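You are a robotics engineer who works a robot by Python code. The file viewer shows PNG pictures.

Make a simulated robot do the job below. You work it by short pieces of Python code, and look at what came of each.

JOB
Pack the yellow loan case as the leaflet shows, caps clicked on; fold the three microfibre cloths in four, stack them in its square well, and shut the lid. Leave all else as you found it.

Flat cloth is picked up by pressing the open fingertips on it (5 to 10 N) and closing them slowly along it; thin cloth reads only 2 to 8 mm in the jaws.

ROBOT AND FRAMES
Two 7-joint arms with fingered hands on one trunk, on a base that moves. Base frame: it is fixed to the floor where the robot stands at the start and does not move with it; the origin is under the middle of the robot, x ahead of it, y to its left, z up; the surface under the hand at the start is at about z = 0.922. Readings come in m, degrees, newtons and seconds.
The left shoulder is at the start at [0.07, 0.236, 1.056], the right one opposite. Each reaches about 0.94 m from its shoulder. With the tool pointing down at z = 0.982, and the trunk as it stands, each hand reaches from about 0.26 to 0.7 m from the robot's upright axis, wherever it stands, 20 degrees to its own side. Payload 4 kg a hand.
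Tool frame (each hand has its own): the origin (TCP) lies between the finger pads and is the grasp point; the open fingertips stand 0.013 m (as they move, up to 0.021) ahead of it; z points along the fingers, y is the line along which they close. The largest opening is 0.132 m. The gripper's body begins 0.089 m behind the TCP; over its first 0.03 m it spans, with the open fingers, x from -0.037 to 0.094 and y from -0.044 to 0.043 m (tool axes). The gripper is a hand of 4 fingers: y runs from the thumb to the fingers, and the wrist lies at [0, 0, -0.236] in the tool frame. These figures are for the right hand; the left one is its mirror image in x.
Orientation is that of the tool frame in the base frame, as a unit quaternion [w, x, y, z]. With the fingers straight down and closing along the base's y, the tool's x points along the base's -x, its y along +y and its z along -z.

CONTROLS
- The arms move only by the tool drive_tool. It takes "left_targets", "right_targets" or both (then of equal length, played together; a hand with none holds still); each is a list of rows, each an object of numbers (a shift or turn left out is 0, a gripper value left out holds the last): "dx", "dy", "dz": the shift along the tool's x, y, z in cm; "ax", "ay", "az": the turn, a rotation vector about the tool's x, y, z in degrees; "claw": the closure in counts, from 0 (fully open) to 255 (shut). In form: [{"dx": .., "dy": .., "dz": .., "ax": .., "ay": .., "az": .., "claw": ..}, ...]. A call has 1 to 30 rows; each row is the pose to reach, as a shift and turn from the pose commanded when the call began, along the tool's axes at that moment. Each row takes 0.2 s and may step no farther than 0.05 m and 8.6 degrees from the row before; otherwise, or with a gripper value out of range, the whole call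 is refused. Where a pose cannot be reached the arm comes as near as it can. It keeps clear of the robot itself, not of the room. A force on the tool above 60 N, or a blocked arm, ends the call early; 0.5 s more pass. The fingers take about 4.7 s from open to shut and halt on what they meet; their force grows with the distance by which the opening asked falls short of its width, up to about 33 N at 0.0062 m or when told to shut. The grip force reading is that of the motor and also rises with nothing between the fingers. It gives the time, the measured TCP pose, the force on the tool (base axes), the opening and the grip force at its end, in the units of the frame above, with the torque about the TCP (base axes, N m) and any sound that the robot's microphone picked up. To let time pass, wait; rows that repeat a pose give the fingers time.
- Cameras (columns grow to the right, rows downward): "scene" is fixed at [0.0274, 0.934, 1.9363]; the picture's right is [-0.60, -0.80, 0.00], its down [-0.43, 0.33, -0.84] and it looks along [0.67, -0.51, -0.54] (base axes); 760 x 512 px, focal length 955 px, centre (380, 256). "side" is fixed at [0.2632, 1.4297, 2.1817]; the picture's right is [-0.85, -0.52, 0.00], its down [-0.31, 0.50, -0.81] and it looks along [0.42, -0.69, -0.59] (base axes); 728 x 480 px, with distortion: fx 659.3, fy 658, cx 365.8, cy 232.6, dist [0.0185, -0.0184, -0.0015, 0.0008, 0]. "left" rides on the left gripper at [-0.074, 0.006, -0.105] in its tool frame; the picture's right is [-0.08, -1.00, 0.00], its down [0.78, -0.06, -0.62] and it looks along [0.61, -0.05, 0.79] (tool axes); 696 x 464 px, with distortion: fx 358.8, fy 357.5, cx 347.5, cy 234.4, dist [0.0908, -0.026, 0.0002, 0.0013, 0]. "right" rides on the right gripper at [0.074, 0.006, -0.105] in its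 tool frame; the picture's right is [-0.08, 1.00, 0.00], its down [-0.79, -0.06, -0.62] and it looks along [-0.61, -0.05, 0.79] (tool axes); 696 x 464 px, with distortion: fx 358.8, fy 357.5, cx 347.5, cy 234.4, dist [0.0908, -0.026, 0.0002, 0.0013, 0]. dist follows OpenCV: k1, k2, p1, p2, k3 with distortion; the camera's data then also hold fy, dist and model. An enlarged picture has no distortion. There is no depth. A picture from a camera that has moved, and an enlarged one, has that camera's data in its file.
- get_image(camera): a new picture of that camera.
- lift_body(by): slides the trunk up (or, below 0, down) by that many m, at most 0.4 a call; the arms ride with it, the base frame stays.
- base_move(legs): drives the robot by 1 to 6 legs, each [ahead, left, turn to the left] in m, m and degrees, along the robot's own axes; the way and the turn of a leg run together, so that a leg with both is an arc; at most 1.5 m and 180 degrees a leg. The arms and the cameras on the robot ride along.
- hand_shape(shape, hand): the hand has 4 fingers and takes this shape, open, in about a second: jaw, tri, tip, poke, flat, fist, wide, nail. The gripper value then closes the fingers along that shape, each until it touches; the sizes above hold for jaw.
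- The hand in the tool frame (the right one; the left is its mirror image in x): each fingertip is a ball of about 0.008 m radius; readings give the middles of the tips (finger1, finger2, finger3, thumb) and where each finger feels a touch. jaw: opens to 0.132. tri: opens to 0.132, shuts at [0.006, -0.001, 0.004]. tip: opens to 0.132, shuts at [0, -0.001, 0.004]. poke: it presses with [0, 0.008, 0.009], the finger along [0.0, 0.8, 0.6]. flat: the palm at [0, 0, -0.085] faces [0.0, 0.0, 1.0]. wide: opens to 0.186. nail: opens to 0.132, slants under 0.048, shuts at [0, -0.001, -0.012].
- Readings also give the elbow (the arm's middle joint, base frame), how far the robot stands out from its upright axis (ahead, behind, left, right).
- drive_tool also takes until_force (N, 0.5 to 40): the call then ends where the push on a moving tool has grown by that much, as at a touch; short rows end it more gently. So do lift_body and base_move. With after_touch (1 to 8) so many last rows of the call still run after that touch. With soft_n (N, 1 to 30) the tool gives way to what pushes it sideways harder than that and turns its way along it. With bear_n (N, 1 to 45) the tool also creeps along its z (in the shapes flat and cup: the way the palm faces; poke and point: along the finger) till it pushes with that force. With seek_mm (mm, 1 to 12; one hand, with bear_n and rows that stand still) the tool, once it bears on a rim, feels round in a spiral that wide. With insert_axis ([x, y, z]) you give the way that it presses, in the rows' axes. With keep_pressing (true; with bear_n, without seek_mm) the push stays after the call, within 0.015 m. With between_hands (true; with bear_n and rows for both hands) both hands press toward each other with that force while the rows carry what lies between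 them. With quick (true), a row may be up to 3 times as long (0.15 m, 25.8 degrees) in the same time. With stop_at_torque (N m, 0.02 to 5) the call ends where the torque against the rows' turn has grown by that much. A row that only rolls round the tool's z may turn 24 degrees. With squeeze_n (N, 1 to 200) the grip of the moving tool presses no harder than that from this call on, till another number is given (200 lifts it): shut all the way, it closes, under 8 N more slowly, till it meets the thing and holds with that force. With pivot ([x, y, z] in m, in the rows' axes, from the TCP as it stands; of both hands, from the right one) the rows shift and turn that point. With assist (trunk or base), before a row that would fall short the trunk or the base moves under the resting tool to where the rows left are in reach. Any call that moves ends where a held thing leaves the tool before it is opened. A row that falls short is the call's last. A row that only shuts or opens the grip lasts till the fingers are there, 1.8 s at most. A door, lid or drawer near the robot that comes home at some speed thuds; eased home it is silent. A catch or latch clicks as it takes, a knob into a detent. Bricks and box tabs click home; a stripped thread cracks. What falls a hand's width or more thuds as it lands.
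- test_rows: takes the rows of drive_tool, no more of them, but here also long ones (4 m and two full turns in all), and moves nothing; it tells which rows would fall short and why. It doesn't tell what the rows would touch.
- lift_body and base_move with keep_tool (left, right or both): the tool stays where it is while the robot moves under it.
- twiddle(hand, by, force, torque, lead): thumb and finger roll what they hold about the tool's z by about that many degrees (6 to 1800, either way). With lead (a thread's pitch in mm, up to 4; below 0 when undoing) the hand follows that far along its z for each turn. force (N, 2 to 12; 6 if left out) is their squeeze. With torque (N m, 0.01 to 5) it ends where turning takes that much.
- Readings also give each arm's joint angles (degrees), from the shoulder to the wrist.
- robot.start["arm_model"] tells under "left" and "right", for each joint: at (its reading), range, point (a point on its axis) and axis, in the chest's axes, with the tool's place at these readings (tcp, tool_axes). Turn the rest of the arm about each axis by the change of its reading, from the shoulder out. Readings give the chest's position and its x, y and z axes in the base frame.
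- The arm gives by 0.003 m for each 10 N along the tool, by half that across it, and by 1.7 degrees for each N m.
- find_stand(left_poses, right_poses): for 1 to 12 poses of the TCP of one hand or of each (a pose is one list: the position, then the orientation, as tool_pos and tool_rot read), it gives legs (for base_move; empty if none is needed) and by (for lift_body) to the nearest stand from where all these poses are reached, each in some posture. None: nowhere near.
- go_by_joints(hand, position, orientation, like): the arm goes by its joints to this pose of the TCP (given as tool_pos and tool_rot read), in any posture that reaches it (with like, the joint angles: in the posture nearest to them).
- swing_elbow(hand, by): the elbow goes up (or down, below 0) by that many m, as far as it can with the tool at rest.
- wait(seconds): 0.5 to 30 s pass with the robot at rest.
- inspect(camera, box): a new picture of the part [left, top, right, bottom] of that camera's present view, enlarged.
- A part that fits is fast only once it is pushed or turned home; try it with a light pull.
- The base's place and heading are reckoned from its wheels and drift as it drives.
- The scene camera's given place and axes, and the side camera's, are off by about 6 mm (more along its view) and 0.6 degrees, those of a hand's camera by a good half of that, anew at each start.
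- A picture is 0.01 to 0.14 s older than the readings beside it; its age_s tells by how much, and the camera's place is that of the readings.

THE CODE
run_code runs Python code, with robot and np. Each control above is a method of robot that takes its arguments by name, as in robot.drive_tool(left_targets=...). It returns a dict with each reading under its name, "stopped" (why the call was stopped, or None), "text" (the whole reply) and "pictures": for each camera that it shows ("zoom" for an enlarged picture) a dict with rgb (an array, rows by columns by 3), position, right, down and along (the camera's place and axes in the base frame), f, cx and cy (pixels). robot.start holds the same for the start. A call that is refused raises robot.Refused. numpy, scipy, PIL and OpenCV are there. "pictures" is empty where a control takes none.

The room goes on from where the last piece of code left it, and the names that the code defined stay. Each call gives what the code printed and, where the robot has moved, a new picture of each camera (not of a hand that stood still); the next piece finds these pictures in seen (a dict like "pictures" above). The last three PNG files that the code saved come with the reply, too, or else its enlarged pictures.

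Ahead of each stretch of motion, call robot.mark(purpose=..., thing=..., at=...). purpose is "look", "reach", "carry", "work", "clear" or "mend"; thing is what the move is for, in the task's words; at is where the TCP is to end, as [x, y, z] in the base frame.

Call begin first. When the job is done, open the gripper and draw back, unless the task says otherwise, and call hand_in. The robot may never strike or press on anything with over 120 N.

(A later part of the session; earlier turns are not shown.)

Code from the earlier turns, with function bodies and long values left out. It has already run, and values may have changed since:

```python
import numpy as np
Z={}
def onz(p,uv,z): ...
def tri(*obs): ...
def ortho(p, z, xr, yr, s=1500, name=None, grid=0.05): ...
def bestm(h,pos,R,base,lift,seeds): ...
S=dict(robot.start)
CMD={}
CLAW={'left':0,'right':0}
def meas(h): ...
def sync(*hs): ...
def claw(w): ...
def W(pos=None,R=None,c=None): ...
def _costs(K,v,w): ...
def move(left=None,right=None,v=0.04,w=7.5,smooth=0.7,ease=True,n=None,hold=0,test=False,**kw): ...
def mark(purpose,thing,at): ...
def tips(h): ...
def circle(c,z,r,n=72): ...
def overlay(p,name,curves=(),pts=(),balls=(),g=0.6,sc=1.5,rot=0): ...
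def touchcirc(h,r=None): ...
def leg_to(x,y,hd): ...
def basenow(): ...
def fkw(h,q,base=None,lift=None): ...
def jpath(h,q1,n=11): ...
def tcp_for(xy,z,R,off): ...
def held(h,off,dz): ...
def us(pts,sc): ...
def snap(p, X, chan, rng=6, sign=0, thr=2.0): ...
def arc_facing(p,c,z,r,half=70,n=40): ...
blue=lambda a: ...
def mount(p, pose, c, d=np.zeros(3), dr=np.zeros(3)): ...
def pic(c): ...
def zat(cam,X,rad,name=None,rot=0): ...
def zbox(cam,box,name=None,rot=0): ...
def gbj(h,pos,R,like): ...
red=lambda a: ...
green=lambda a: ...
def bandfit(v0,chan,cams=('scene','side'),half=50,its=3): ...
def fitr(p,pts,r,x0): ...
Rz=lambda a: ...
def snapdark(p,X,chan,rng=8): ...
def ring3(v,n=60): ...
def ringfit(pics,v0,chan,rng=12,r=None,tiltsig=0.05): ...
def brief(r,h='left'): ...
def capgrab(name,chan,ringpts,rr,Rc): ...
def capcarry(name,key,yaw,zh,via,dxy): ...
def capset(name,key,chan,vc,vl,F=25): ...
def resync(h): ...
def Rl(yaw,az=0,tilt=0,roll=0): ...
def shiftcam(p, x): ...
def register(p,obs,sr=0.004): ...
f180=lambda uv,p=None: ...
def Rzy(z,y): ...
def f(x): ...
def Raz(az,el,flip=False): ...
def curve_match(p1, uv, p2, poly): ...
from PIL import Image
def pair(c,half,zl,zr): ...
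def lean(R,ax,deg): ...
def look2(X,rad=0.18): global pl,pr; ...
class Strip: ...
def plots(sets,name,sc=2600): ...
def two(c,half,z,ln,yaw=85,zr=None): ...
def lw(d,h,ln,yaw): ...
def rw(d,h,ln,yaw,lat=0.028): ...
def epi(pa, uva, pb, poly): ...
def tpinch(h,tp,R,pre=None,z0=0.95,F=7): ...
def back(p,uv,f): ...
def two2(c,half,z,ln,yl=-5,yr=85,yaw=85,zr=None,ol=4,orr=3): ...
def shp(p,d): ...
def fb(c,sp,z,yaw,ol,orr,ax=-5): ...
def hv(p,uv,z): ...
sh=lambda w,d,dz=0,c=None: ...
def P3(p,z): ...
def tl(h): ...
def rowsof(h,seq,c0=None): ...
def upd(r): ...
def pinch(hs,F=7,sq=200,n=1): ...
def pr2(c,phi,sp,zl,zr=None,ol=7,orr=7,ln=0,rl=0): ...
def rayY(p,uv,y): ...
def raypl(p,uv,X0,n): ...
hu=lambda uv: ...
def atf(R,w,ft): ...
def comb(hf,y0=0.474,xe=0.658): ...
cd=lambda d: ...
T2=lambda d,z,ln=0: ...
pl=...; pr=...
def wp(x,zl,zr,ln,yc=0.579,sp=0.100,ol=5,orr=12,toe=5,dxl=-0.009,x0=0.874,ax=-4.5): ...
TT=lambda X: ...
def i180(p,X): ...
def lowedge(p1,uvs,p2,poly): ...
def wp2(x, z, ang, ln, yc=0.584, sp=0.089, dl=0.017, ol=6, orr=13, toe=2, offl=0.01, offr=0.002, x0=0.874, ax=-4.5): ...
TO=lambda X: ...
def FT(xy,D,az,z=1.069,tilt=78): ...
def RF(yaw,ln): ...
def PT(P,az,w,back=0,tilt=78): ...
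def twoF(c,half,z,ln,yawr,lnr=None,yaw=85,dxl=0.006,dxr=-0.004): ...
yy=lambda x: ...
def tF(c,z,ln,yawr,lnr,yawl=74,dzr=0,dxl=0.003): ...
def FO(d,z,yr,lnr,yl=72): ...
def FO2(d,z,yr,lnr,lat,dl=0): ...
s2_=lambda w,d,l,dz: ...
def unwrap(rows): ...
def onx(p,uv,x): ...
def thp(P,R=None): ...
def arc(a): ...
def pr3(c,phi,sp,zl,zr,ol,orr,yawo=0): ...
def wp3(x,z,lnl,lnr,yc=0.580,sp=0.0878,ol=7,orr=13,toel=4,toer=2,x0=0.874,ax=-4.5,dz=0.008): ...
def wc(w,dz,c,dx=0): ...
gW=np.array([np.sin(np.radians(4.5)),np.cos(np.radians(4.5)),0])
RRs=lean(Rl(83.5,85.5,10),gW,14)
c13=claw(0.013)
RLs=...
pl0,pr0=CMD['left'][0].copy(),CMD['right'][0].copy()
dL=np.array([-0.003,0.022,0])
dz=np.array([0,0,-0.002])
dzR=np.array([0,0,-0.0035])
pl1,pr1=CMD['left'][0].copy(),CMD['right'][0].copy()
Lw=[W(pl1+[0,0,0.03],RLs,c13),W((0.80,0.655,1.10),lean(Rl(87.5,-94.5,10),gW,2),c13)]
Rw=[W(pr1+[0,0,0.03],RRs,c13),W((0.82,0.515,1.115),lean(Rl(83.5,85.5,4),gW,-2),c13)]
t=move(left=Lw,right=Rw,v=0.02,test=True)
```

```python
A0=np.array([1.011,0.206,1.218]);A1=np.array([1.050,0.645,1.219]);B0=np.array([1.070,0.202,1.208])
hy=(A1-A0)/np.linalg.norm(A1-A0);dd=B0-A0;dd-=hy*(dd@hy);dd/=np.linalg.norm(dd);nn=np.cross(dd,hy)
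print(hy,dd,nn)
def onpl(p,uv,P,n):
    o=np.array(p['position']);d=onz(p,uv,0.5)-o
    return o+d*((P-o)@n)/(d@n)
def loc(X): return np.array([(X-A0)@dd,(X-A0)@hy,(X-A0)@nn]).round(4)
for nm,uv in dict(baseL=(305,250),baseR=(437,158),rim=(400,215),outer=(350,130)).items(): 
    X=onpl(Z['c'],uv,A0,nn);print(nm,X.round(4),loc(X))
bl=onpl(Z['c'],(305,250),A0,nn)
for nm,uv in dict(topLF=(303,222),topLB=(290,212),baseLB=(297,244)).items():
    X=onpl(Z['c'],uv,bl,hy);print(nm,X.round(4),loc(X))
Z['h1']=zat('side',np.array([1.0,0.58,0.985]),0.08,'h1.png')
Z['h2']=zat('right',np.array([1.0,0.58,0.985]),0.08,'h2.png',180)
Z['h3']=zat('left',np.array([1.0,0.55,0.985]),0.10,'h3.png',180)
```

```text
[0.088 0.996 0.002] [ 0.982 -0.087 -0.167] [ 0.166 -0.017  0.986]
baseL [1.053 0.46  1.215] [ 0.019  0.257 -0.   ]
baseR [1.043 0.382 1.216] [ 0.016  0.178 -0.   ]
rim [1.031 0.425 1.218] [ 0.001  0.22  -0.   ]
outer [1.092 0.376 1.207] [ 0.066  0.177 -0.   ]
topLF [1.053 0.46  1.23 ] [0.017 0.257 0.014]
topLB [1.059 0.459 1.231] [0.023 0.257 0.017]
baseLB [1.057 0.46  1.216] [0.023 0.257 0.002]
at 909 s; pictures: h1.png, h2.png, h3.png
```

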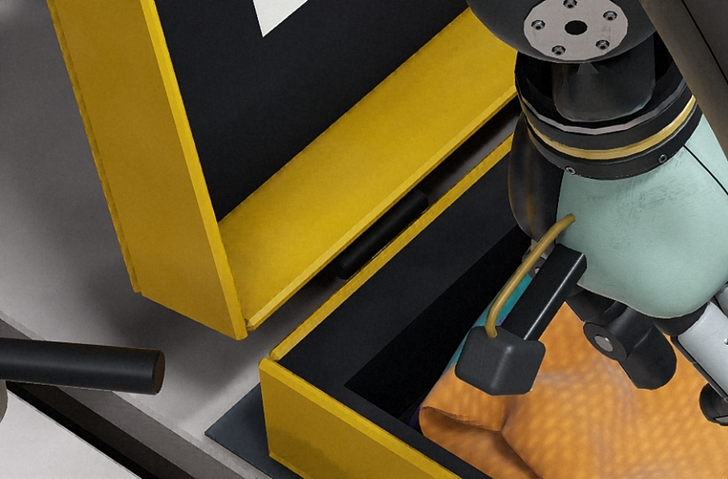

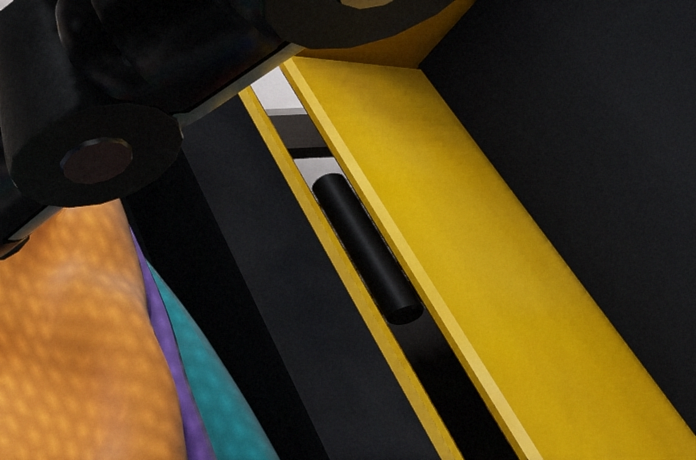

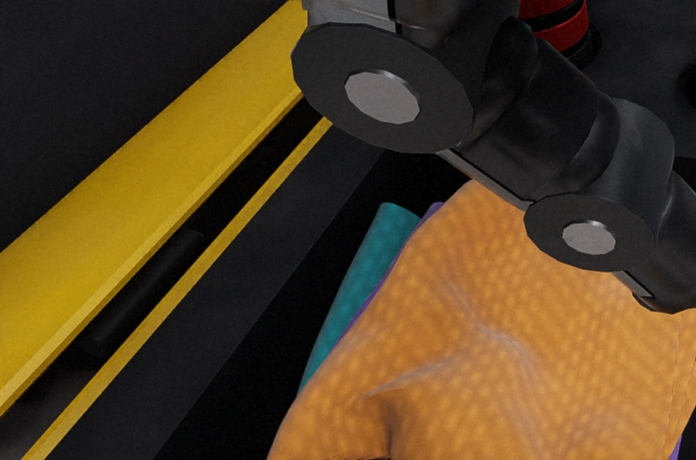

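```python
e0=tri((Z['h2'],f180((404,313))),(Z['h3'],f180((194,234))));e1=tri((Z['h2'],f180((329,184))),(Z['h3'],f180((92,348))))
print('hinge ends',e0,e1)
print('with side',tri((Z['h2'],f180((404,313))),(Z['h1'],(420,201))),tri((Z['h2'],f180((329,184))),(Z['h1'],(342,271))))
print('side only z=.982',onz(Z['h1'],(342,271),0.982).round(3),onz(Z['h1'],(420,201),0.982).round(3))
print('case BL corner side',onz(Z['h1'],(261,361),0.982).round(4),' right cam',onz(pr,(184,262),0.982).round(4))
print('case FL corner: left',onz(pl,(306,50),0.982).round(4),'right',onz(pr,(447,251),0.982).round(4),'FR left',onz(pl,(299,364),0.982).round(4))
print('side FL',onz(Z['s2'],(463,476),0.982).round(4))
am=robot.start['arm_model']['right']
print({k:(v if k not in('joints',) else None) for k,v in am.items()} if isinstance(am,dict) else am)
print(am)
```

```text
hinge ends (array([0.998, 0.551, 0.984]), array([0.001, 0.001])) (array([1.004, 0.6  , 0.982]), array([0., 0.]))
with side (array([0.994, 0.549, 0.986]), array([0.001, 0.001])) (array([0.999, 0.596, 0.986]), array([0.001, 0.001]))
side only z=.982 [0.999 0.595 0.982] [0.995 0.547 0.982]
case BL corner side [0.998 0.649 0.982]  right cam [1.    0.649 0.982]
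case FL corner: left [0.768 0.669 0.982] right [0.759 0.672 0.982] FR left [0.733 0.235 0.982]
side FL [0.764 0.666 0.982]
{'at': [164.72, 10.43, -121.53, 73.3, 48.11, 115.04, -168.06], 'range': [[-66.0, 170.0], [-23.0, 147.0], [-147.0, 147.0], [2.0, 144.0], [-84.0, 84.0], [-115.0, 115.0], [-172.0, 172.0]], 'point': [[0.0676, -0.1635, 0.0002], [0.0676, -0.2368, 0.0002], [0.0944, -0.2557, 0.0991], [0.1739, -0.2737, 0.3303], [0.3437, -0.0765, 0.4387], [0.3283, -0.0071, 0.472], [0.3284, -0.007, 0.417]], 'axis': [[0.0, -1.0, -0.0012], [0.9653, 0.0003, -0.2613], [0.2569, -0.1821, 0.9491], [-0.798, 0.5139, 0.3147], [0.0894, -0.4154, 0.9052], [-0.9765, -0.2156, -0.0025], [0.002, 0.0023, -1.0]], 'slides': [False, False, False, False, False, False, False], 'tcp': [0.3288, -0.0066, 0.2357], 'tool_axes': [[-1.0, -0.0089, -0.002], [-0.0089, 1.0, 0.0023], [0.002, 0.0023, -1.0]]}
{'at': [164.72, 10.43, -121.53, 73.3, 48.11, 115.04, -168.06], 'range': [[-66.0, 170.0], [-23.0, 147.0], [-147.0, 147.0], [2.0, 144.0], [-84.0, 84.0], [-115.0, 115.0], [-172.0, 172.0]], 'point': [[0.0676, -0.1635, 0.0002], [0.0676, -0.2368, 0.0002], [0.0944, -0.2557, 0.0991], [0.1739, -0.2737, 0.3303], [0.3437, -0.0765, 0.4387], [0.3283, -0.0071, 0.472], [0.3284, -0.007, 0.417]], 'axis': [[0.0, -1.0, -0.0012], [0.9653, 0.0003, -0.2613], [0.2569, -0.1821, 0.9491], [-0.798, 0.5139, 0.3147], [0.0894, -0.4154, 0.9052], [-0.9765, -0.2156, -0.0025], [0.002, 0.0023, -1.0]], 'slides': [False, False, False, False, False, False, False], 'tcp': [0.3288, -0.0066, 0.2357], 'tool_axes': [[-1.0, -0.0089, -0.002], [-0.0089, 1.0, 0.0023], [0.002, 0.0023, -1.0]]}
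at 909 s; pictures: none, as the robot has not moved
```

```python
fL=np.array([0.9962,-0.0872,0]);gL=np.array([0.0872,0.9962,0]);zz=np.array([0,0,1.]);HH=np.array([0.9885,0.432,0.983])
def ebase(th):
    t=np.radians(th);return -fL*np.cos(t)+zz*np.sin(t), fL*np.sin(t)+zz*np.cos(t)
def lidpose(th,anc,u,d,rho,s,g=0.0):
    eu,ed=ebase(th);r_=np.radians(rho)
    y=-ed*np.cos(r_)-eu*np.sin(r_);z=-eu*np.cos(r_)+ed*np.sin(r_);R_=np.stack([np.cross(y,z),y,z],1)
    P=HH+eu*u+ed*d+gL*g
    off=np.array([0,-s/2-0.001,0.004]) if anc=='T' else np.array([0,s/2-0.001,0.005])
    return W(P-R_@off,R_,claw(s-0.018))
poses=[('pre',lidpose(99.6,'T',0.285,0.02,42,0.105)),('over',lidpose(99.6,'T',0.28,0.085,40,0.105)),('hook',lidpose(99.6,'T',0.228,0.082,40,0.105)),
 ('90',lidpose(90,'T',0.229,0.074,22,0.10)),('80',lidpose(80,'T',0.232,0.074,2,0.096)),('72',lidpose(72,'T',0.235,0.074,-13,0.092)),
 ('60',lidpose(60,'F',0.2515,0.008,-18,0.074)),('40',lidpose(40,'F',0.2515,0.008,-25,0.077)),('20',lidpose(20,'F',0.2515,0.008,-32,0.083)),('0',lidpose(0,'F',0.2515,0.008,-38,0.089))]
b_,l_=basenow();print(b_,l_)
for dl in (0,0.088):
    q=np.array(S['right_joint angles']);print('lift',dl)
    for nm,w_ in poses:
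        m,q2,P=bestm('right',w_[0],w_[1],b_,l_+dl,[q]);q=q2
        print(nm,w_[0].round(3),round(m,1),np.round(q,0),'elbow',P[3].round(2),'wrist',P[5].round(2))
```

```text
(0.1947, 0.4994, 3.5) 0.31730000000000014
lift 0
pre [1.008 0.43  1.235] 21.3 [ 114.    4. -122.   51.  -63.   11.  -31.] elbow [0.6  0.29 1.5 ] wrist [0.88 0.44 1.43]
over [1.071 0.425 1.221] -17.8 [ 104.  -12. -165.   19.  -36.   50.  -14.] elbow [0.61 0.37 1.43] wrist [0.95 0.44 1.43]
hook [1.059 0.426 1.171] 1.9 [ 101.  -10. -145.   19.  -51.   34.  -31.] elbow [0.61 0.37 1.41] wrist [0.94 0.44 1.37]
90 [1.014 0.43  1.197] 4.4 [ 107.   -9. -143.   24.  -60.   41.  -35.] elbow [0.61 0.36 1.45] wrist [0.93 0.44 1.42]
80 [0.972 0.433 1.218] -8.7 [ 112.  -11. -156.   30.  -55.   60.  -27.] elbow [0.6  0.37 1.47] wrist [0.92 0.44 1.45]
72 [0.939 0.436 1.229] -12.7 [ 116.  -11. -160.   35.  -51.   70.  -23.] elbow [0.59 0.36 1.5 ] wrist [0.92 0.44 1.46]
60 [0.904 0.439 1.217] 17.1 [ 121.    4. -130.   60.  -67.   34.  -25.] elbow [0.59 0.29 1.54] wrist [0.86 0.44 1.45]
40 [0.833 0.446 1.171] 21.8 [ 124.   15. -123.   97.  -62.    4.   -1.] elbow [0.58 0.22 1.55] wrist [0.73 0.45 1.39]
20 [0.785 0.45  1.105] 20.2 [ 119.   12. -126.  115.  -64.  -22.   18.] elbow [0.59 0.24 1.52] wrist [0.64 0.46 1.29]
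0 [0.761 0.452 1.028] 9.7 [ 107.   -3. -136.  115.  -74.  -45.   44.] elbow [0.61 0.33 1.45] wrist [0.58 0.47 1.17]
lift 0.088
pre [1.008 0.43  1.235] 25.3 [ 106.    7. -120.   54.  -59.    1.  -30.] elbow [0.62 0.27 1.54] wrist [0.88 0.44 1.43]
over [1.071 0.425 1.221] -12.1 [  96.  -11. -159.   17.  -38.   41.  -18.] elbow [0.61 0.37 1.47] wrist [0.95 0.44 1.43]
hook [1.059 0.426 1.171] 2.1 [  92.  -10. -145.   17.  -46.   28.  -30.] elbow [0.61 0.37 1.45] wrist [0.94 0.44 1.37]
90 [1.014 0.43  1.197] 14.4 [  98.   -7. -133.   25.  -60.   27.  -38.] elbow [0.62 0.35 1.49] wrist [0.93 0.44 1.42]
80 [0.972 0.433 1.218] 3.2 [ 103.   -9. -144.   26.  -62.   46.  -35.] elbow [0.61 0.36 1.51] wrist [0.92 0.44 1.45]
72 [0.939 0.436 1.229] -1.3 [ 106.  -10. -148.   30.  -63.   56.  -34.] elbow [0.61 0.36 1.53] wrist [0.92 0.44 1.46]
60 [0.904 0.439 1.217] 18.0 [ 111.    7. -124.   62.  -66.   22.  -24.] elbow [0.61 0.27 1.57] wrist [0.86 0.44 1.45]
40 [0.833 0.446 1.171] 22.5 [ 112.   16. -122.   96.  -62.   -7.   -2.] elbow [0.61 0.22 1.57] wrist [0.73 0.45 1.39]
20 [0.785 0.45  1.105] 19.7 [ 104.   12. -125.  109.  -64.  -34.   14.] elbow [0.62 0.24 1.53] wrist [0.64 0.46 1.29]
0 [0.761 0.452 1.028] 8.8 [  88.    3. -131.  104.  -75.  -60.   32.] elbow [0.63 0.29 1.43] wrist [0.58 0.47 1.17]
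at 909 s; pictures: none, as the robot has not moved
```

```python
pT,RT_=meas('right')
def tooluv(uv,x=0.011):
    X=onpl(pr,hu(uv),pT+RT_[:,0]*x,RT_[:,0]);return (RT_.T@(X-pT)).round(4)[1:]
for w_,pts in {0.078:[(816,333),(977,193),(264,363),(190,240)],0.0545:[(768,337),(939,206),(313,367),(203,241)],0.036:[(731,341),(902,223),(358,369),(243,253)]}.items():
    print(w_,'thumb distal',tooluv(pts[0],0.009),'thumb mid',tooluv(pts[1],0.012),'finger distal',tooluv(pts[2],0.008),'finger mid',tooluv(pts[3],0.01))
poses=[('pre',lidpose(99.6,'T',0.285,0.02,54,0.10)),('over',lidpose(99.6,'T',0.275,0.086,54,0.10)),('hook',lidpose(99.6,'T',0.230,0.086,48,0.10)),
 ('90',lidpose(90,'T',0.230,0.077,31,0.10)),('80',lidpose(80,'T',0.232,0.075,14,0.098)),('70',lidpose(70,'T',0.234,0.074,-2,0.096)),('63',lidpose(63,'T',0.234,0.074,-13,0.092)),
 ('55',lidpose(55,'F',0.2515,0.008,-18,0.074)),('40',lidpose(40,'F',0.2515,0.008,-25,0.077)),('20',lidpose(20,'F',0.2515,0.008,-34,0.084)),('0',lidpose(0,'F',0.2515,0.008,-42,0.094))]
q=np.array(S['right_joint angles'])
for nm,w_ in poses:
    m,q2,P=bestm('right',w_[0],w_[1],b_,l_+0.088,[q]);q=q2
    print(nm,w_[0].round(3),round(m,1),np.round(q,0),'elbow',P[3].round(2),'wrist',P[5].round(2))
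```

```text
0.078 thumb distal [-0.054 -0.016] thumb mid [-0.061 -0.052] finger distal [ 0.056 -0.015] finger mid [ 0.054 -0.048]
0.0545 thumb distal [-0.045 -0.016] thumb mid [-0.056 -0.05 ] finger distal [ 0.048 -0.013] finger mid [ 0.052 -0.048]
0.036 thumb distal [-0.038 -0.015] thumb mid [-0.053 -0.047] finger distal [ 0.039 -0.011] finger mid [ 0.048 -0.045]
pre [1.016 0.43  1.228] 28.5 [ 104.   12. -119.   67.  -53.  -17.  -26.] elbow [0.62 0.24 1.53] wrist [0.85 0.44 1.4 ]
over [1.08  0.424 1.207] 27.1 [  96.    4. -115.   40.  -48.  -11.  -41.] elbow [0.63 0.29 1.48] wrist [0.91 0.44 1.38]
hook [1.069 0.425 1.167] 23.2 [  91.    0. -113.   30.  -51.   -6.  -46.] elbow [0.63 0.32 1.46] wrist [0.92 0.44 1.35]
90 [1.02  0.429 1.19 ] 23.3 [  97.    5. -110.   44.  -61.   -5.  -40.] elbow [0.63 0.29 1.49] wrist [0.9  0.44 1.39]
80 [0.975 0.433 1.208] 19.0 [ 103.    7. -116.   53.  -65.    5.  -33.] elbow [0.62 0.28 1.53] wrist [0.88 0.44 1.42]
70 [0.93  0.437 1.217] 19.3 [ 109.    8. -122.   62.  -65.   14.  -25.] elbow [0.61 0.27 1.56] wrist [0.86 0.44 1.44]
63 [0.902 0.44  1.218] 19.9 [ 112.    8. -124.   67.  -64.   19.  -21.] elbow [0.61 0.26 1.58] wrist [0.85 0.44 1.45]
55 [0.884 0.441 1.209] 21.6 [ 113.   11. -123.   76.  -62.   12.  -15.] elbow [0.61 0.25 1.58] wrist [0.82 0.45 1.43]
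40 [0.833 0.446 1.171] 22.9 [ 112.   16. -122.   96.  -61.   -6.   -2.] elbow [0.61 0.22 1.57] wrist [0.73 0.45 1.39]
20 [0.786 0.45  1.105] 20.6 [ 104.   13. -125.  108.  -63.  -31.   12.] elbow [0.62 0.24 1.53] wrist [0.65 0.46 1.3 ]
0 [0.765 0.452 1.029] 13.6 [  88.    8. -127.  104.  -70.  -57.   22.] elbow [0.63 0.26 1.43] wrist [0.59 0.47 1.19]
at 909 s; pictures: none, as the robot has not moved
```

```python
pre=lidpose(99.6,'T',0.283,0.045,52,0.10)
mark('reach','lid',lidpose(99.6,'T',0.228,0.09,48,0.10)[0])
r=upd(robot.lift_body(by=0.085));sync();print(r['stopped'],S['chest position'])
r=upd(robot.hand_shape(shape='jaw',hand='right'));CLAW['right']=0;sync()
pr_,Rr_=CMD['right']
mid=W((0.91,0.465,1.245),lidpose(99.6,'T',0.283,0.045,30,0.10)[1],claw(0.10))
Lw=[W((0.68,0.72,1.19),CMD['left'][1],claw(0.03)),W((0.56,0.77,1.18),Rl(87.5,0,0),claw(0.05))]
Rw=[mid,pre]
t=move(left=Lw,right=Rw,v=0.03,w=6,test=True)
if 'every row' in t['text']:
    r=move(left=Lw,right=Rw,v=0.03,w=6)
    print(meas('left')[0],meas('right')[0],S['right_width'],S['right_wrist_force'],S['right_joint angles']);print(tips('right'))
    look2((1.05,0.43,1.22),0.14)
```

```text
None [0.2041, 0.5008, 1.4584]
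11 rows: every row is in reach
left fingertips at the last pose, as now bent (base frame): [[0.46, 0.797, 1.191], [0.546, 0.77, 1.174], [0.457, 0.751, 1.192], [0.576, 0.769, 1.175]]
right fingertips at the last pose, as now bent (base frame): [[0.985, 0.409, 1.169], [0.992, 0.432, 1.171], [0.99, 0.455, 1.169], [1.096, 0.423, 1.267]]
[0.561 0.769 1.179] [1.04  0.428 1.223] 0.0806 [0.3, -0.1, -0.4] [104.9, 9.0, -121.8, 59.7, -50.7, -10.0, -27.3]
[[1.006 0.407 1.185]
 [1.008 0.431 1.186]
 [1.009 0.454 1.186]
 [1.078 0.424 1.255]]
at 915 s; pictures: scene, right, left, side, s2.png, l.png, r.png
```

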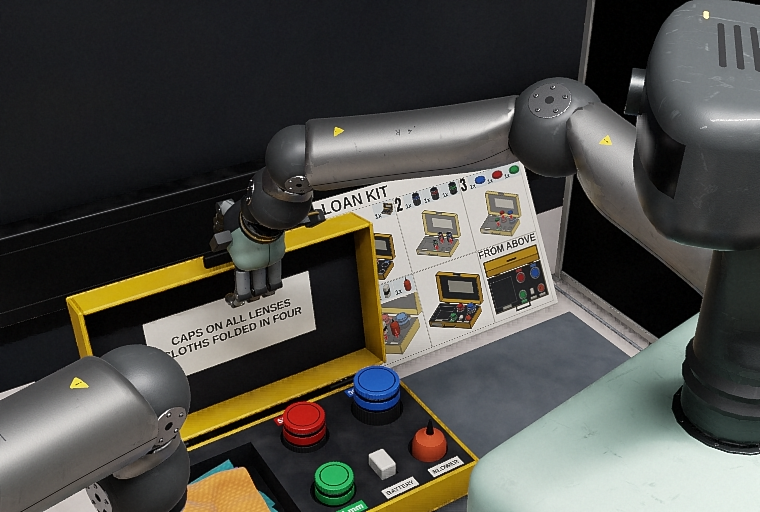

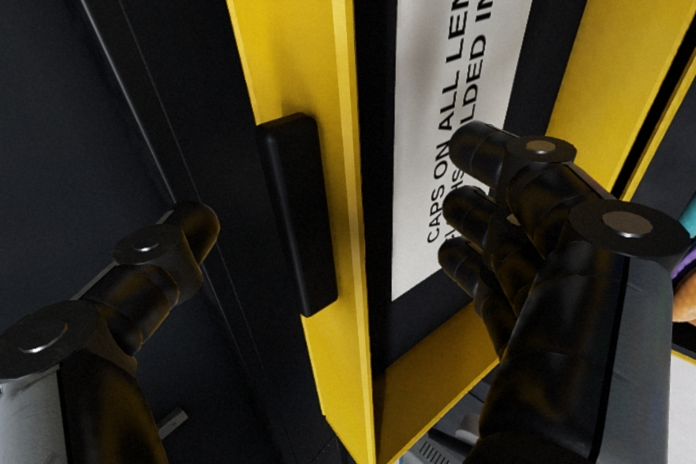

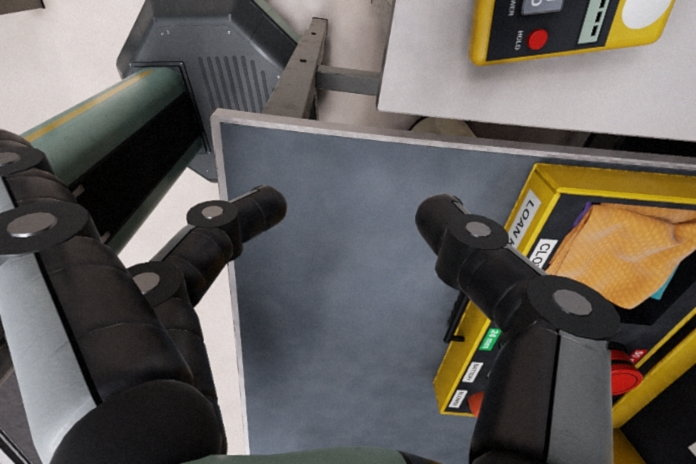

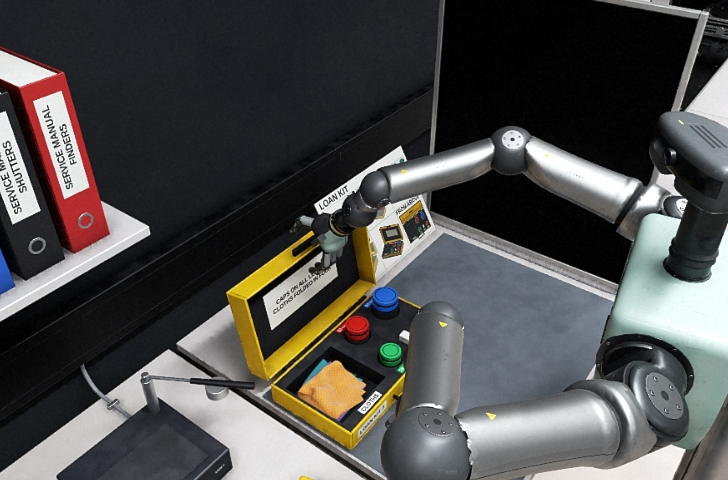

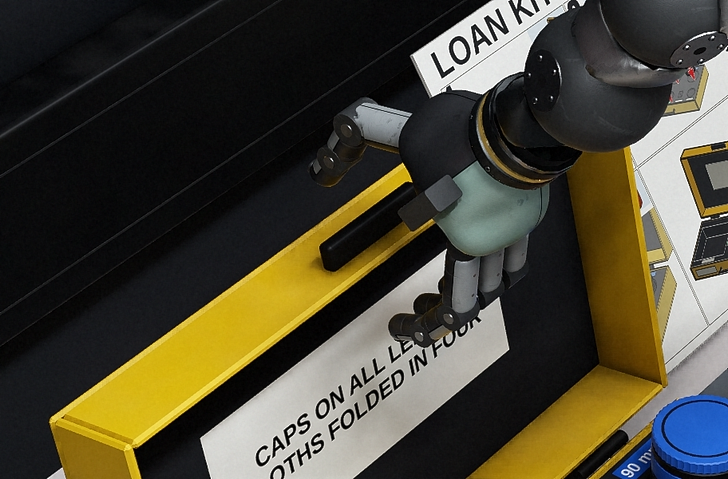

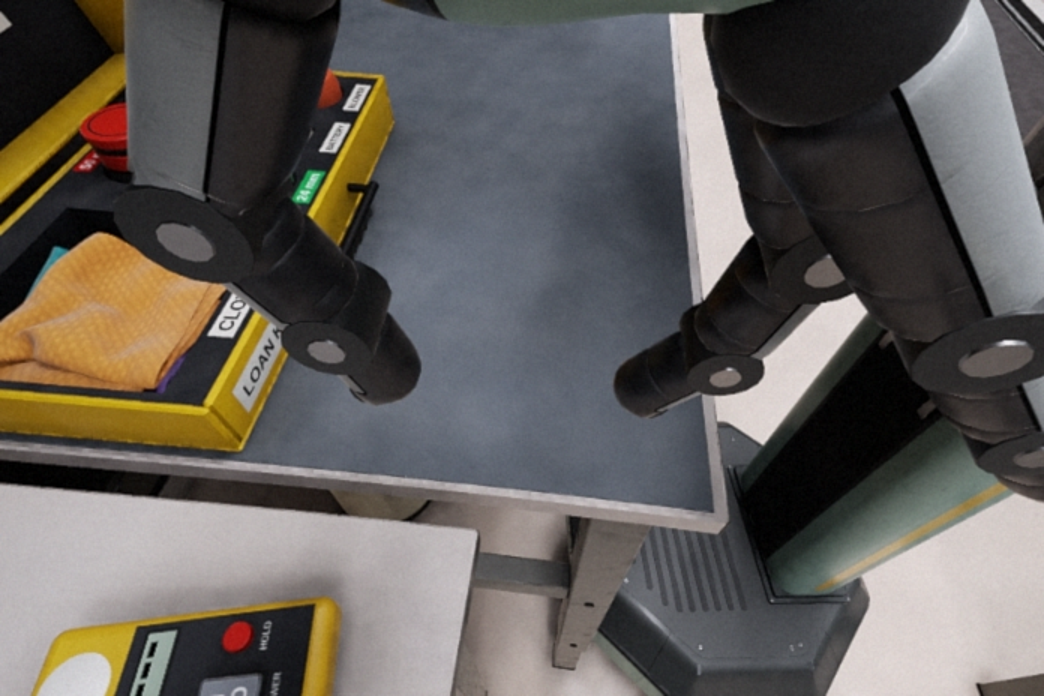

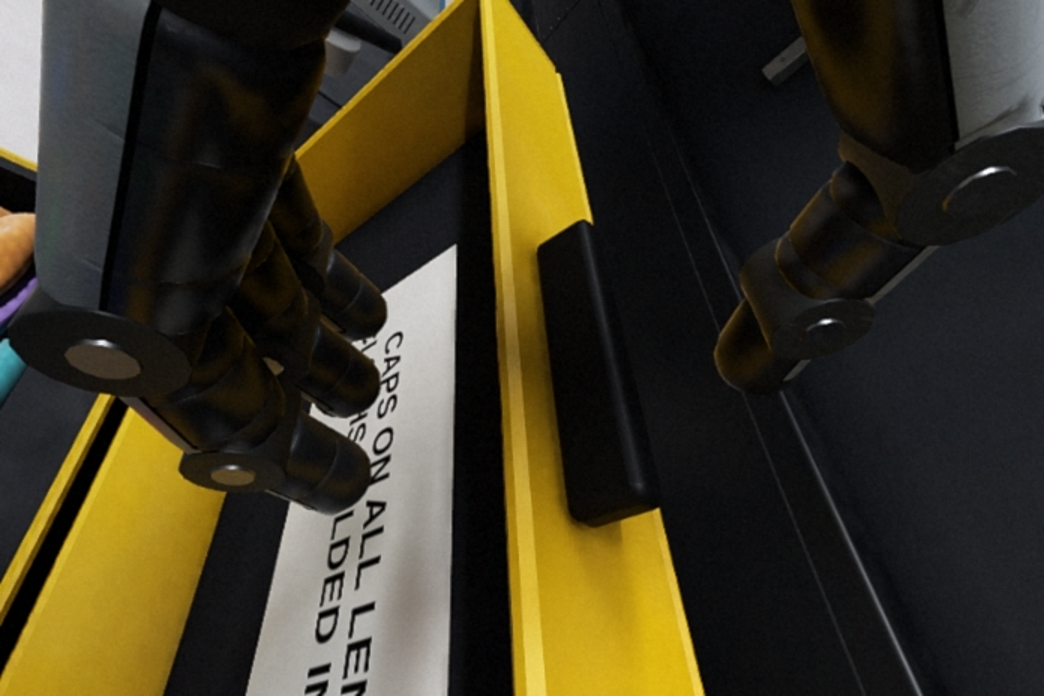

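```python
def lc(X,th=99.6):
    eu,ed=ebase(th);v=np.array(X)-HH;return np.array([v@eu,v@ed,v@gL]).round(4)
a=tri((pr,hu((539,249))),(Z['s2'],(331,272)));print('tab base L',a,lc(a[0]))
a=tri((pr,hu((585,221))),(Z['s2'],(327,243)));print('tab top L',a,lc(a[0]))
a=tri((pr,hu((560,74))),(Z['s2'],(51,421)));print('outer corner',a,lc(a[0]))
for nm,uv,g in [('baseL',(539,249),0.04),('baseR',(571,519),-0.04),('topL',(584,221),0.04),('topR',(657,503),-0.04),('outerL',(560,74),0.219),('rimL',(484,2),0.219)]:
    print(nm,lc(onpl(pr,hu(uv),HH+gL*g,gL)))
Z['k1']=zat('side',np.array([0.87,0.44,0.99]),0.2,'k1.png')
Z['k2']=zbox('scene',[300,140,570,330],'k2.png') if False else None
p_=robot.inspect(camera='scene',box=[330,140,570,380]);Image.fromarray(p_['pictures']['zoom']['rgb']).save('k2.png')
p_=robot.inspect(camera='scene',box=[170,350,490,512]);Image.fromarray(p_['pictures']['zoom']['rgb']).save('k3.png')
```

```text
tab base L (array([1.046, 0.467, 1.223]), array([0., 0.])) [0.246 0.013 0.04 ]
tab top L (array([1.048, 0.465, 1.24 ]), array([0.001, 0.001])) [0.263 0.013 0.038]
outer corner (array([1.107, 0.641, 1.214]), array([0.002, 0.002])) [0.244 0.06  0.218]
baseL [0.246 0.013 0.04 ]
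baseR [ 0.248  0.007 -0.04 ]
topL [0.261 0.014 0.04 ]
topR [ 0.263  0.013 -0.04 ]
outerL [0.246 0.062 0.219]
rimL [0.236 0.011 0.219]
at 915 s; pictures: k1.png, k2.png, k3.png
```

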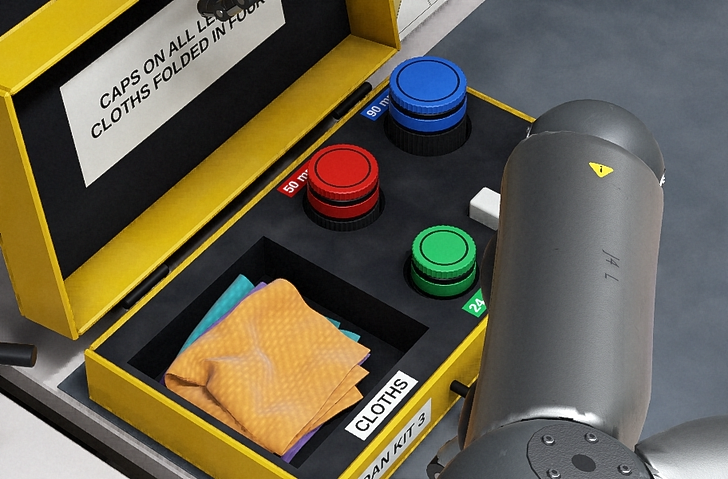

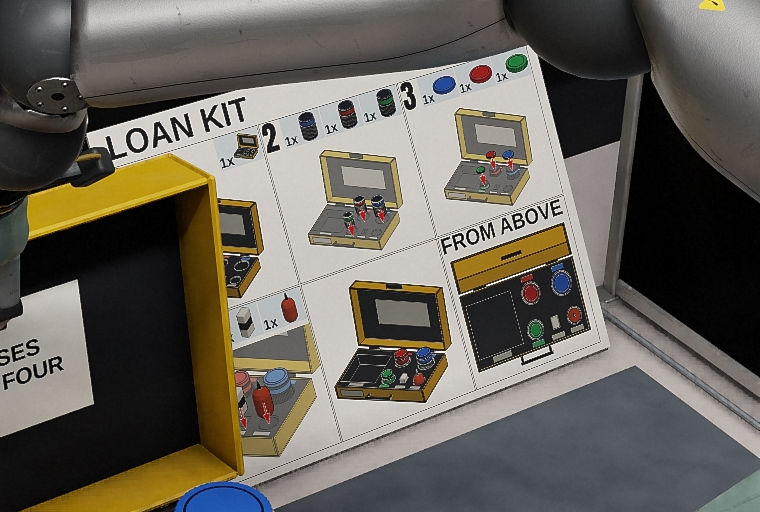

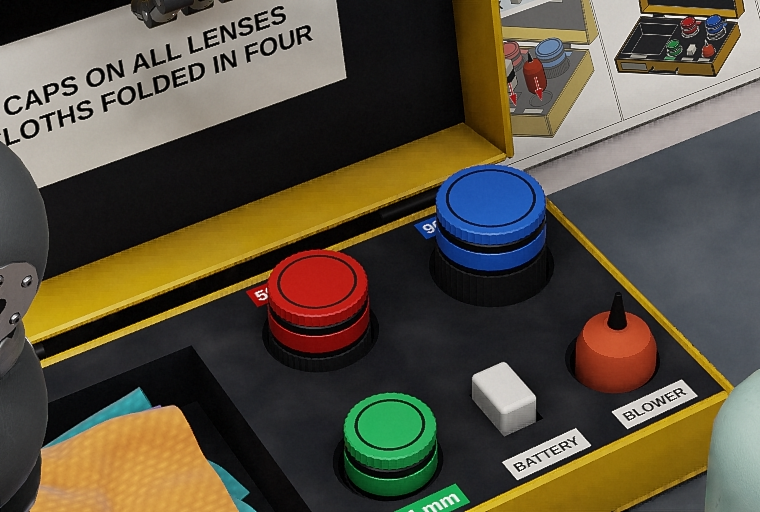

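```python
F0=np.array(S['right_wrist_force']);print(F0)
Rw=[lidpose(98.4,'T',0.268,0.090,52,0.10),lidpose(98.4,'T',0.232,0.094,48,0.10)]
R2=[lidpose(98.4,'T',0.231,0.086,46,0.10),lidpose(93,'T',0.231,0.082,37,0.10),lidpose(88,'T',0.232,0.079,27,0.10)]
t=move(right=Rw+R2,v=0.014,w=5,test=True)
if 'every row' in t['text']:
    r=move(right=Rw,v=0.016,w=5)
    print(meas('right')[0],S['right_wrist_force'])
    mark('work','lid',R2[-1][0])
    r=move(right=R2,v=0.010,w=4,until_force=14)
    print(meas('right')[0],S['right_wrist_force'],S['right_ft_torque'],r['text'][-300:]);print([lc(x,88) for x in tips('right')])
    look2((1.0,0.43,1.22),0.14)
```

```text
[ 0.3 -0.1 -0.4]
12 rows: every row is in reach
right fingertips at the last pose, as now bent (base frame): [[0.972, 0.41, 1.168], [0.974, 0.433, 1.169], [0.975, 0.456, 1.168], [1.059, 0.426, 1.218]]
[1.074 0.424 1.17 ] [0.1, 0.1, -0.5]
[1.013 0.429 1.196] [2.5, 0.5, -0.1] [-0.03, 0.05, -0.04] ol's z of: [360.0, -160.0]
trunk travel left (down, up): [-0.937, 0.003]
robot x, y, heading: [0.1947, 0.4994, 3.5]
stands out: [0.87, 0.29, 0.58, 0.33]
chest position: [0.2037, 0.5016, 1.4582]
chest axes: [[0.9983, 0.0581, -0.0043], [-0.0581, 0.9983, -0.0009], [0.0042, 0.0012, 1.0]]
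stops so far: 1
[array([ 0.187, -0.008, -0.024]), array([ 0.185, -0.008, -0.   ]), array([ 0.186, -0.009,  0.022]), array([ 0.232,  0.079, -0.   ])]
at 921 s; pictures: scene, right, side, s2.png, l.png, r.png
```

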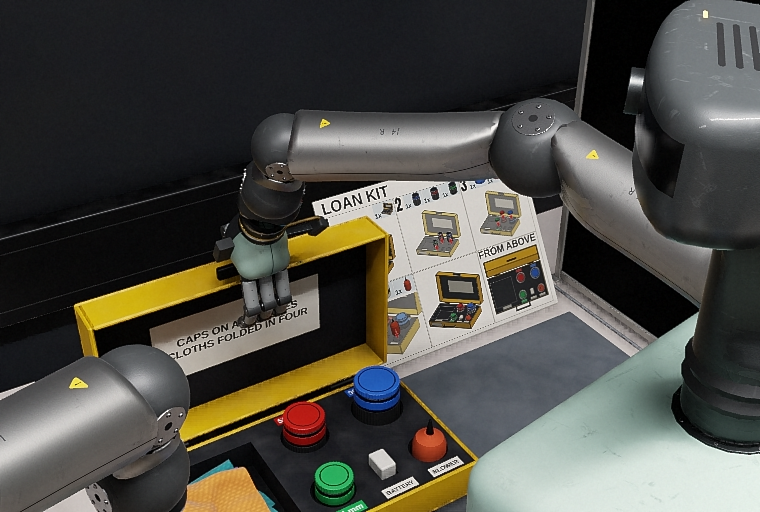

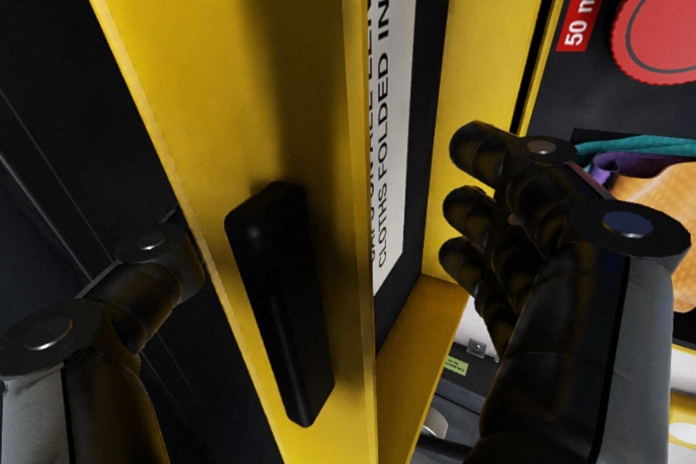

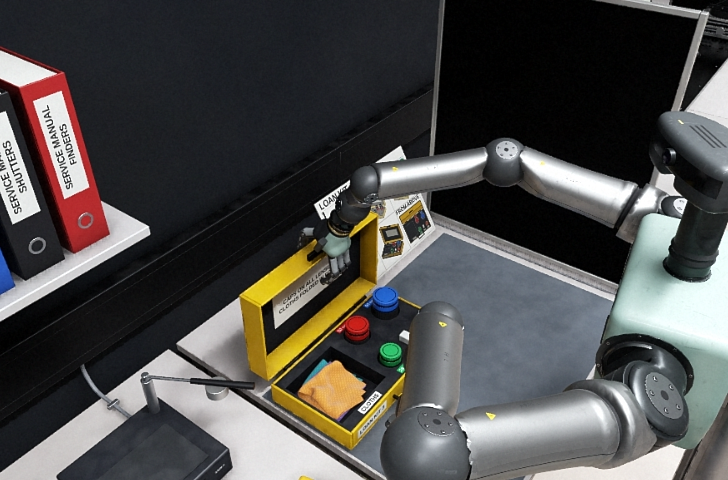

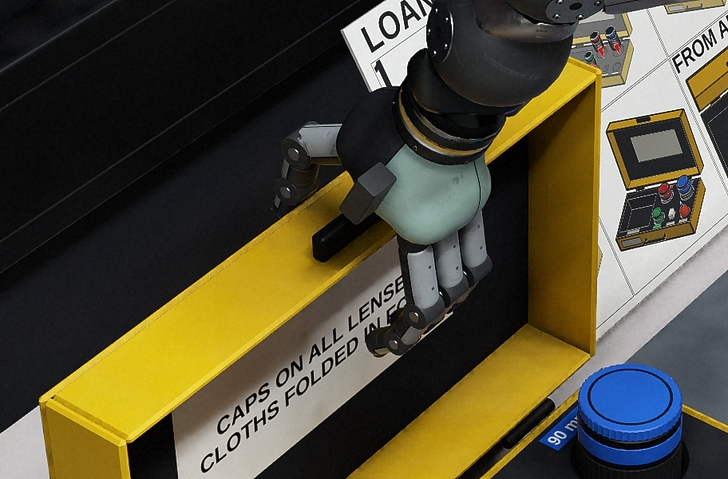

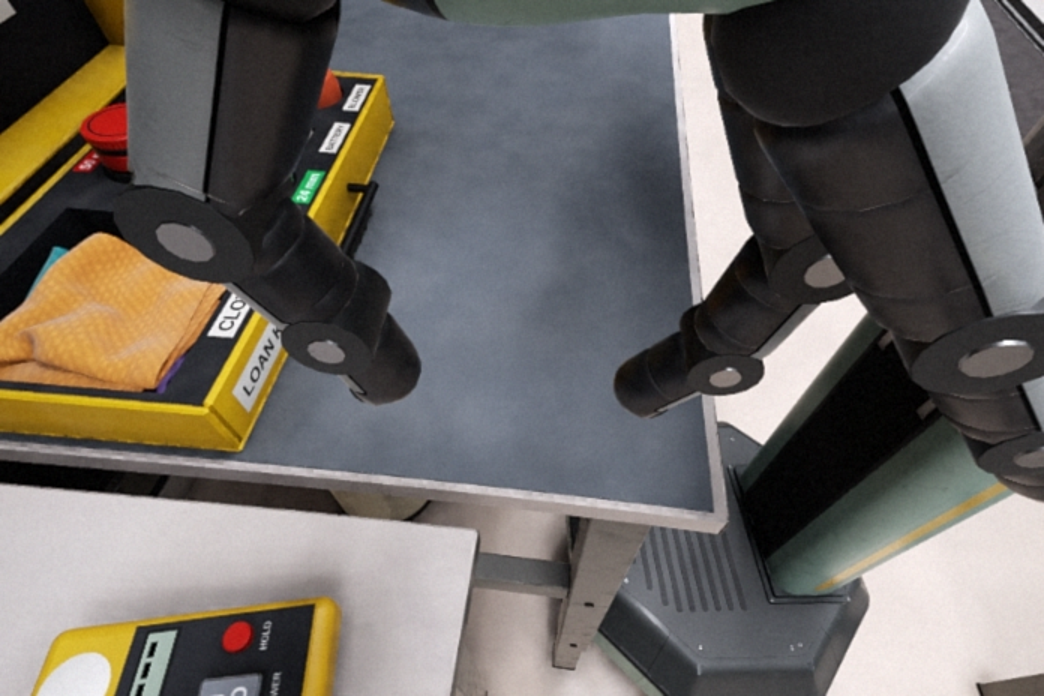

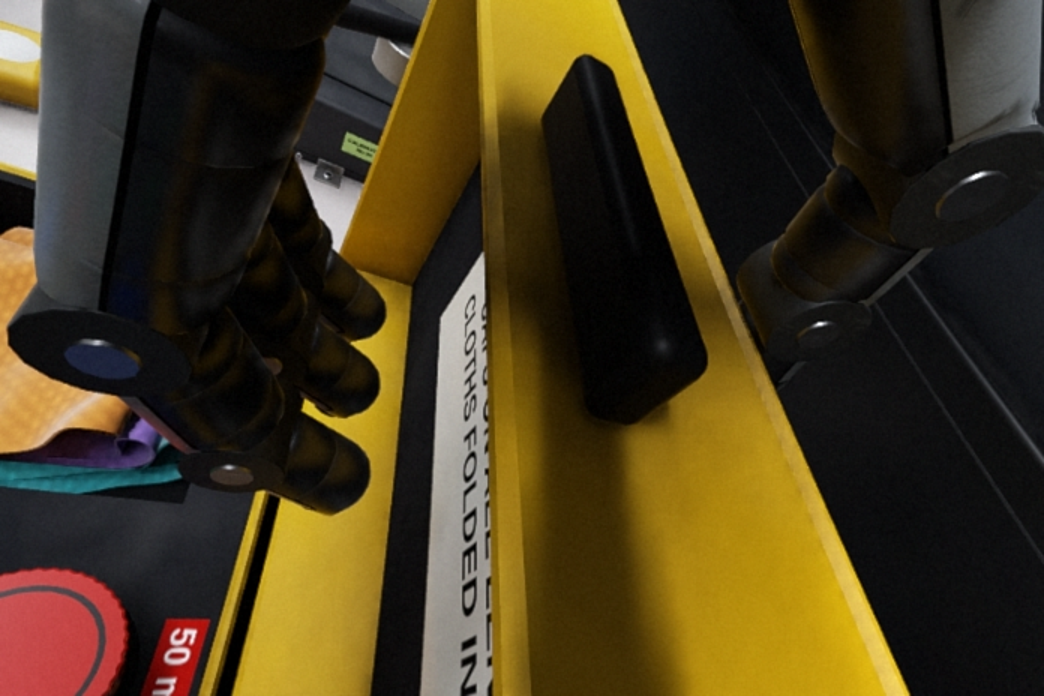

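```python
for nm,uv,g in [('baseL',(543,118),0.04),('baseR',(587,408),-0.04),('topL',(582,56),0.04)]:
    print(nm,lc(onpl(pr,hu(uv),HH+gL*g,gL),88))
R3=[lidpose(80,'T',0.234,0.076,10,0.10),lidpose(73,'T',0.236,0.075,-4,0.098),lidpose(67,'T',0.236,0.075,-13,0.094)]
t=move(right=R3,v=0.012,w=4,test=True)
if 'every row' in t['text']:
    mark('work','lid',R3[-1][0])
    r=move(right=R3,v=0.012,w=4)
    print(meas('right')[0],S['right_wrist_force'],S['right_ft_torque'],S['right_joint angles']);print([lc(x,67) for x in tips('right')])
    look2((0.93,0.43,1.2),0.14)
```

```text
baseL [0.246 0.018 0.04 ]
baseR [ 0.25   0.013 -0.04 ]
topL [0.261 0.018 0.04 ]
10 rows: every row is in reach
right fingertips at the last pose, as now bent (base frame): [[0.87, 0.419, 1.212], [0.872, 0.442, 1.212], [0.873, 0.465, 1.212], [0.968, 0.434, 1.23]]
[0.918 0.438 1.225] [0.2, 0.2, -0.4] [-0.03, 0.02, -0.02] [108.0, 5.3, -117.5, 52.6, -74.0, 21.3, -33.6]
[array([ 0.255, -0.017, -0.024]), array([ 0.255, -0.016, -0.   ]), array([ 0.256, -0.017,  0.023]), array([0.236, 0.076, 0.001])]
at 924 s; pictures: scene, right, side, s2.png, l.png, r.png
```

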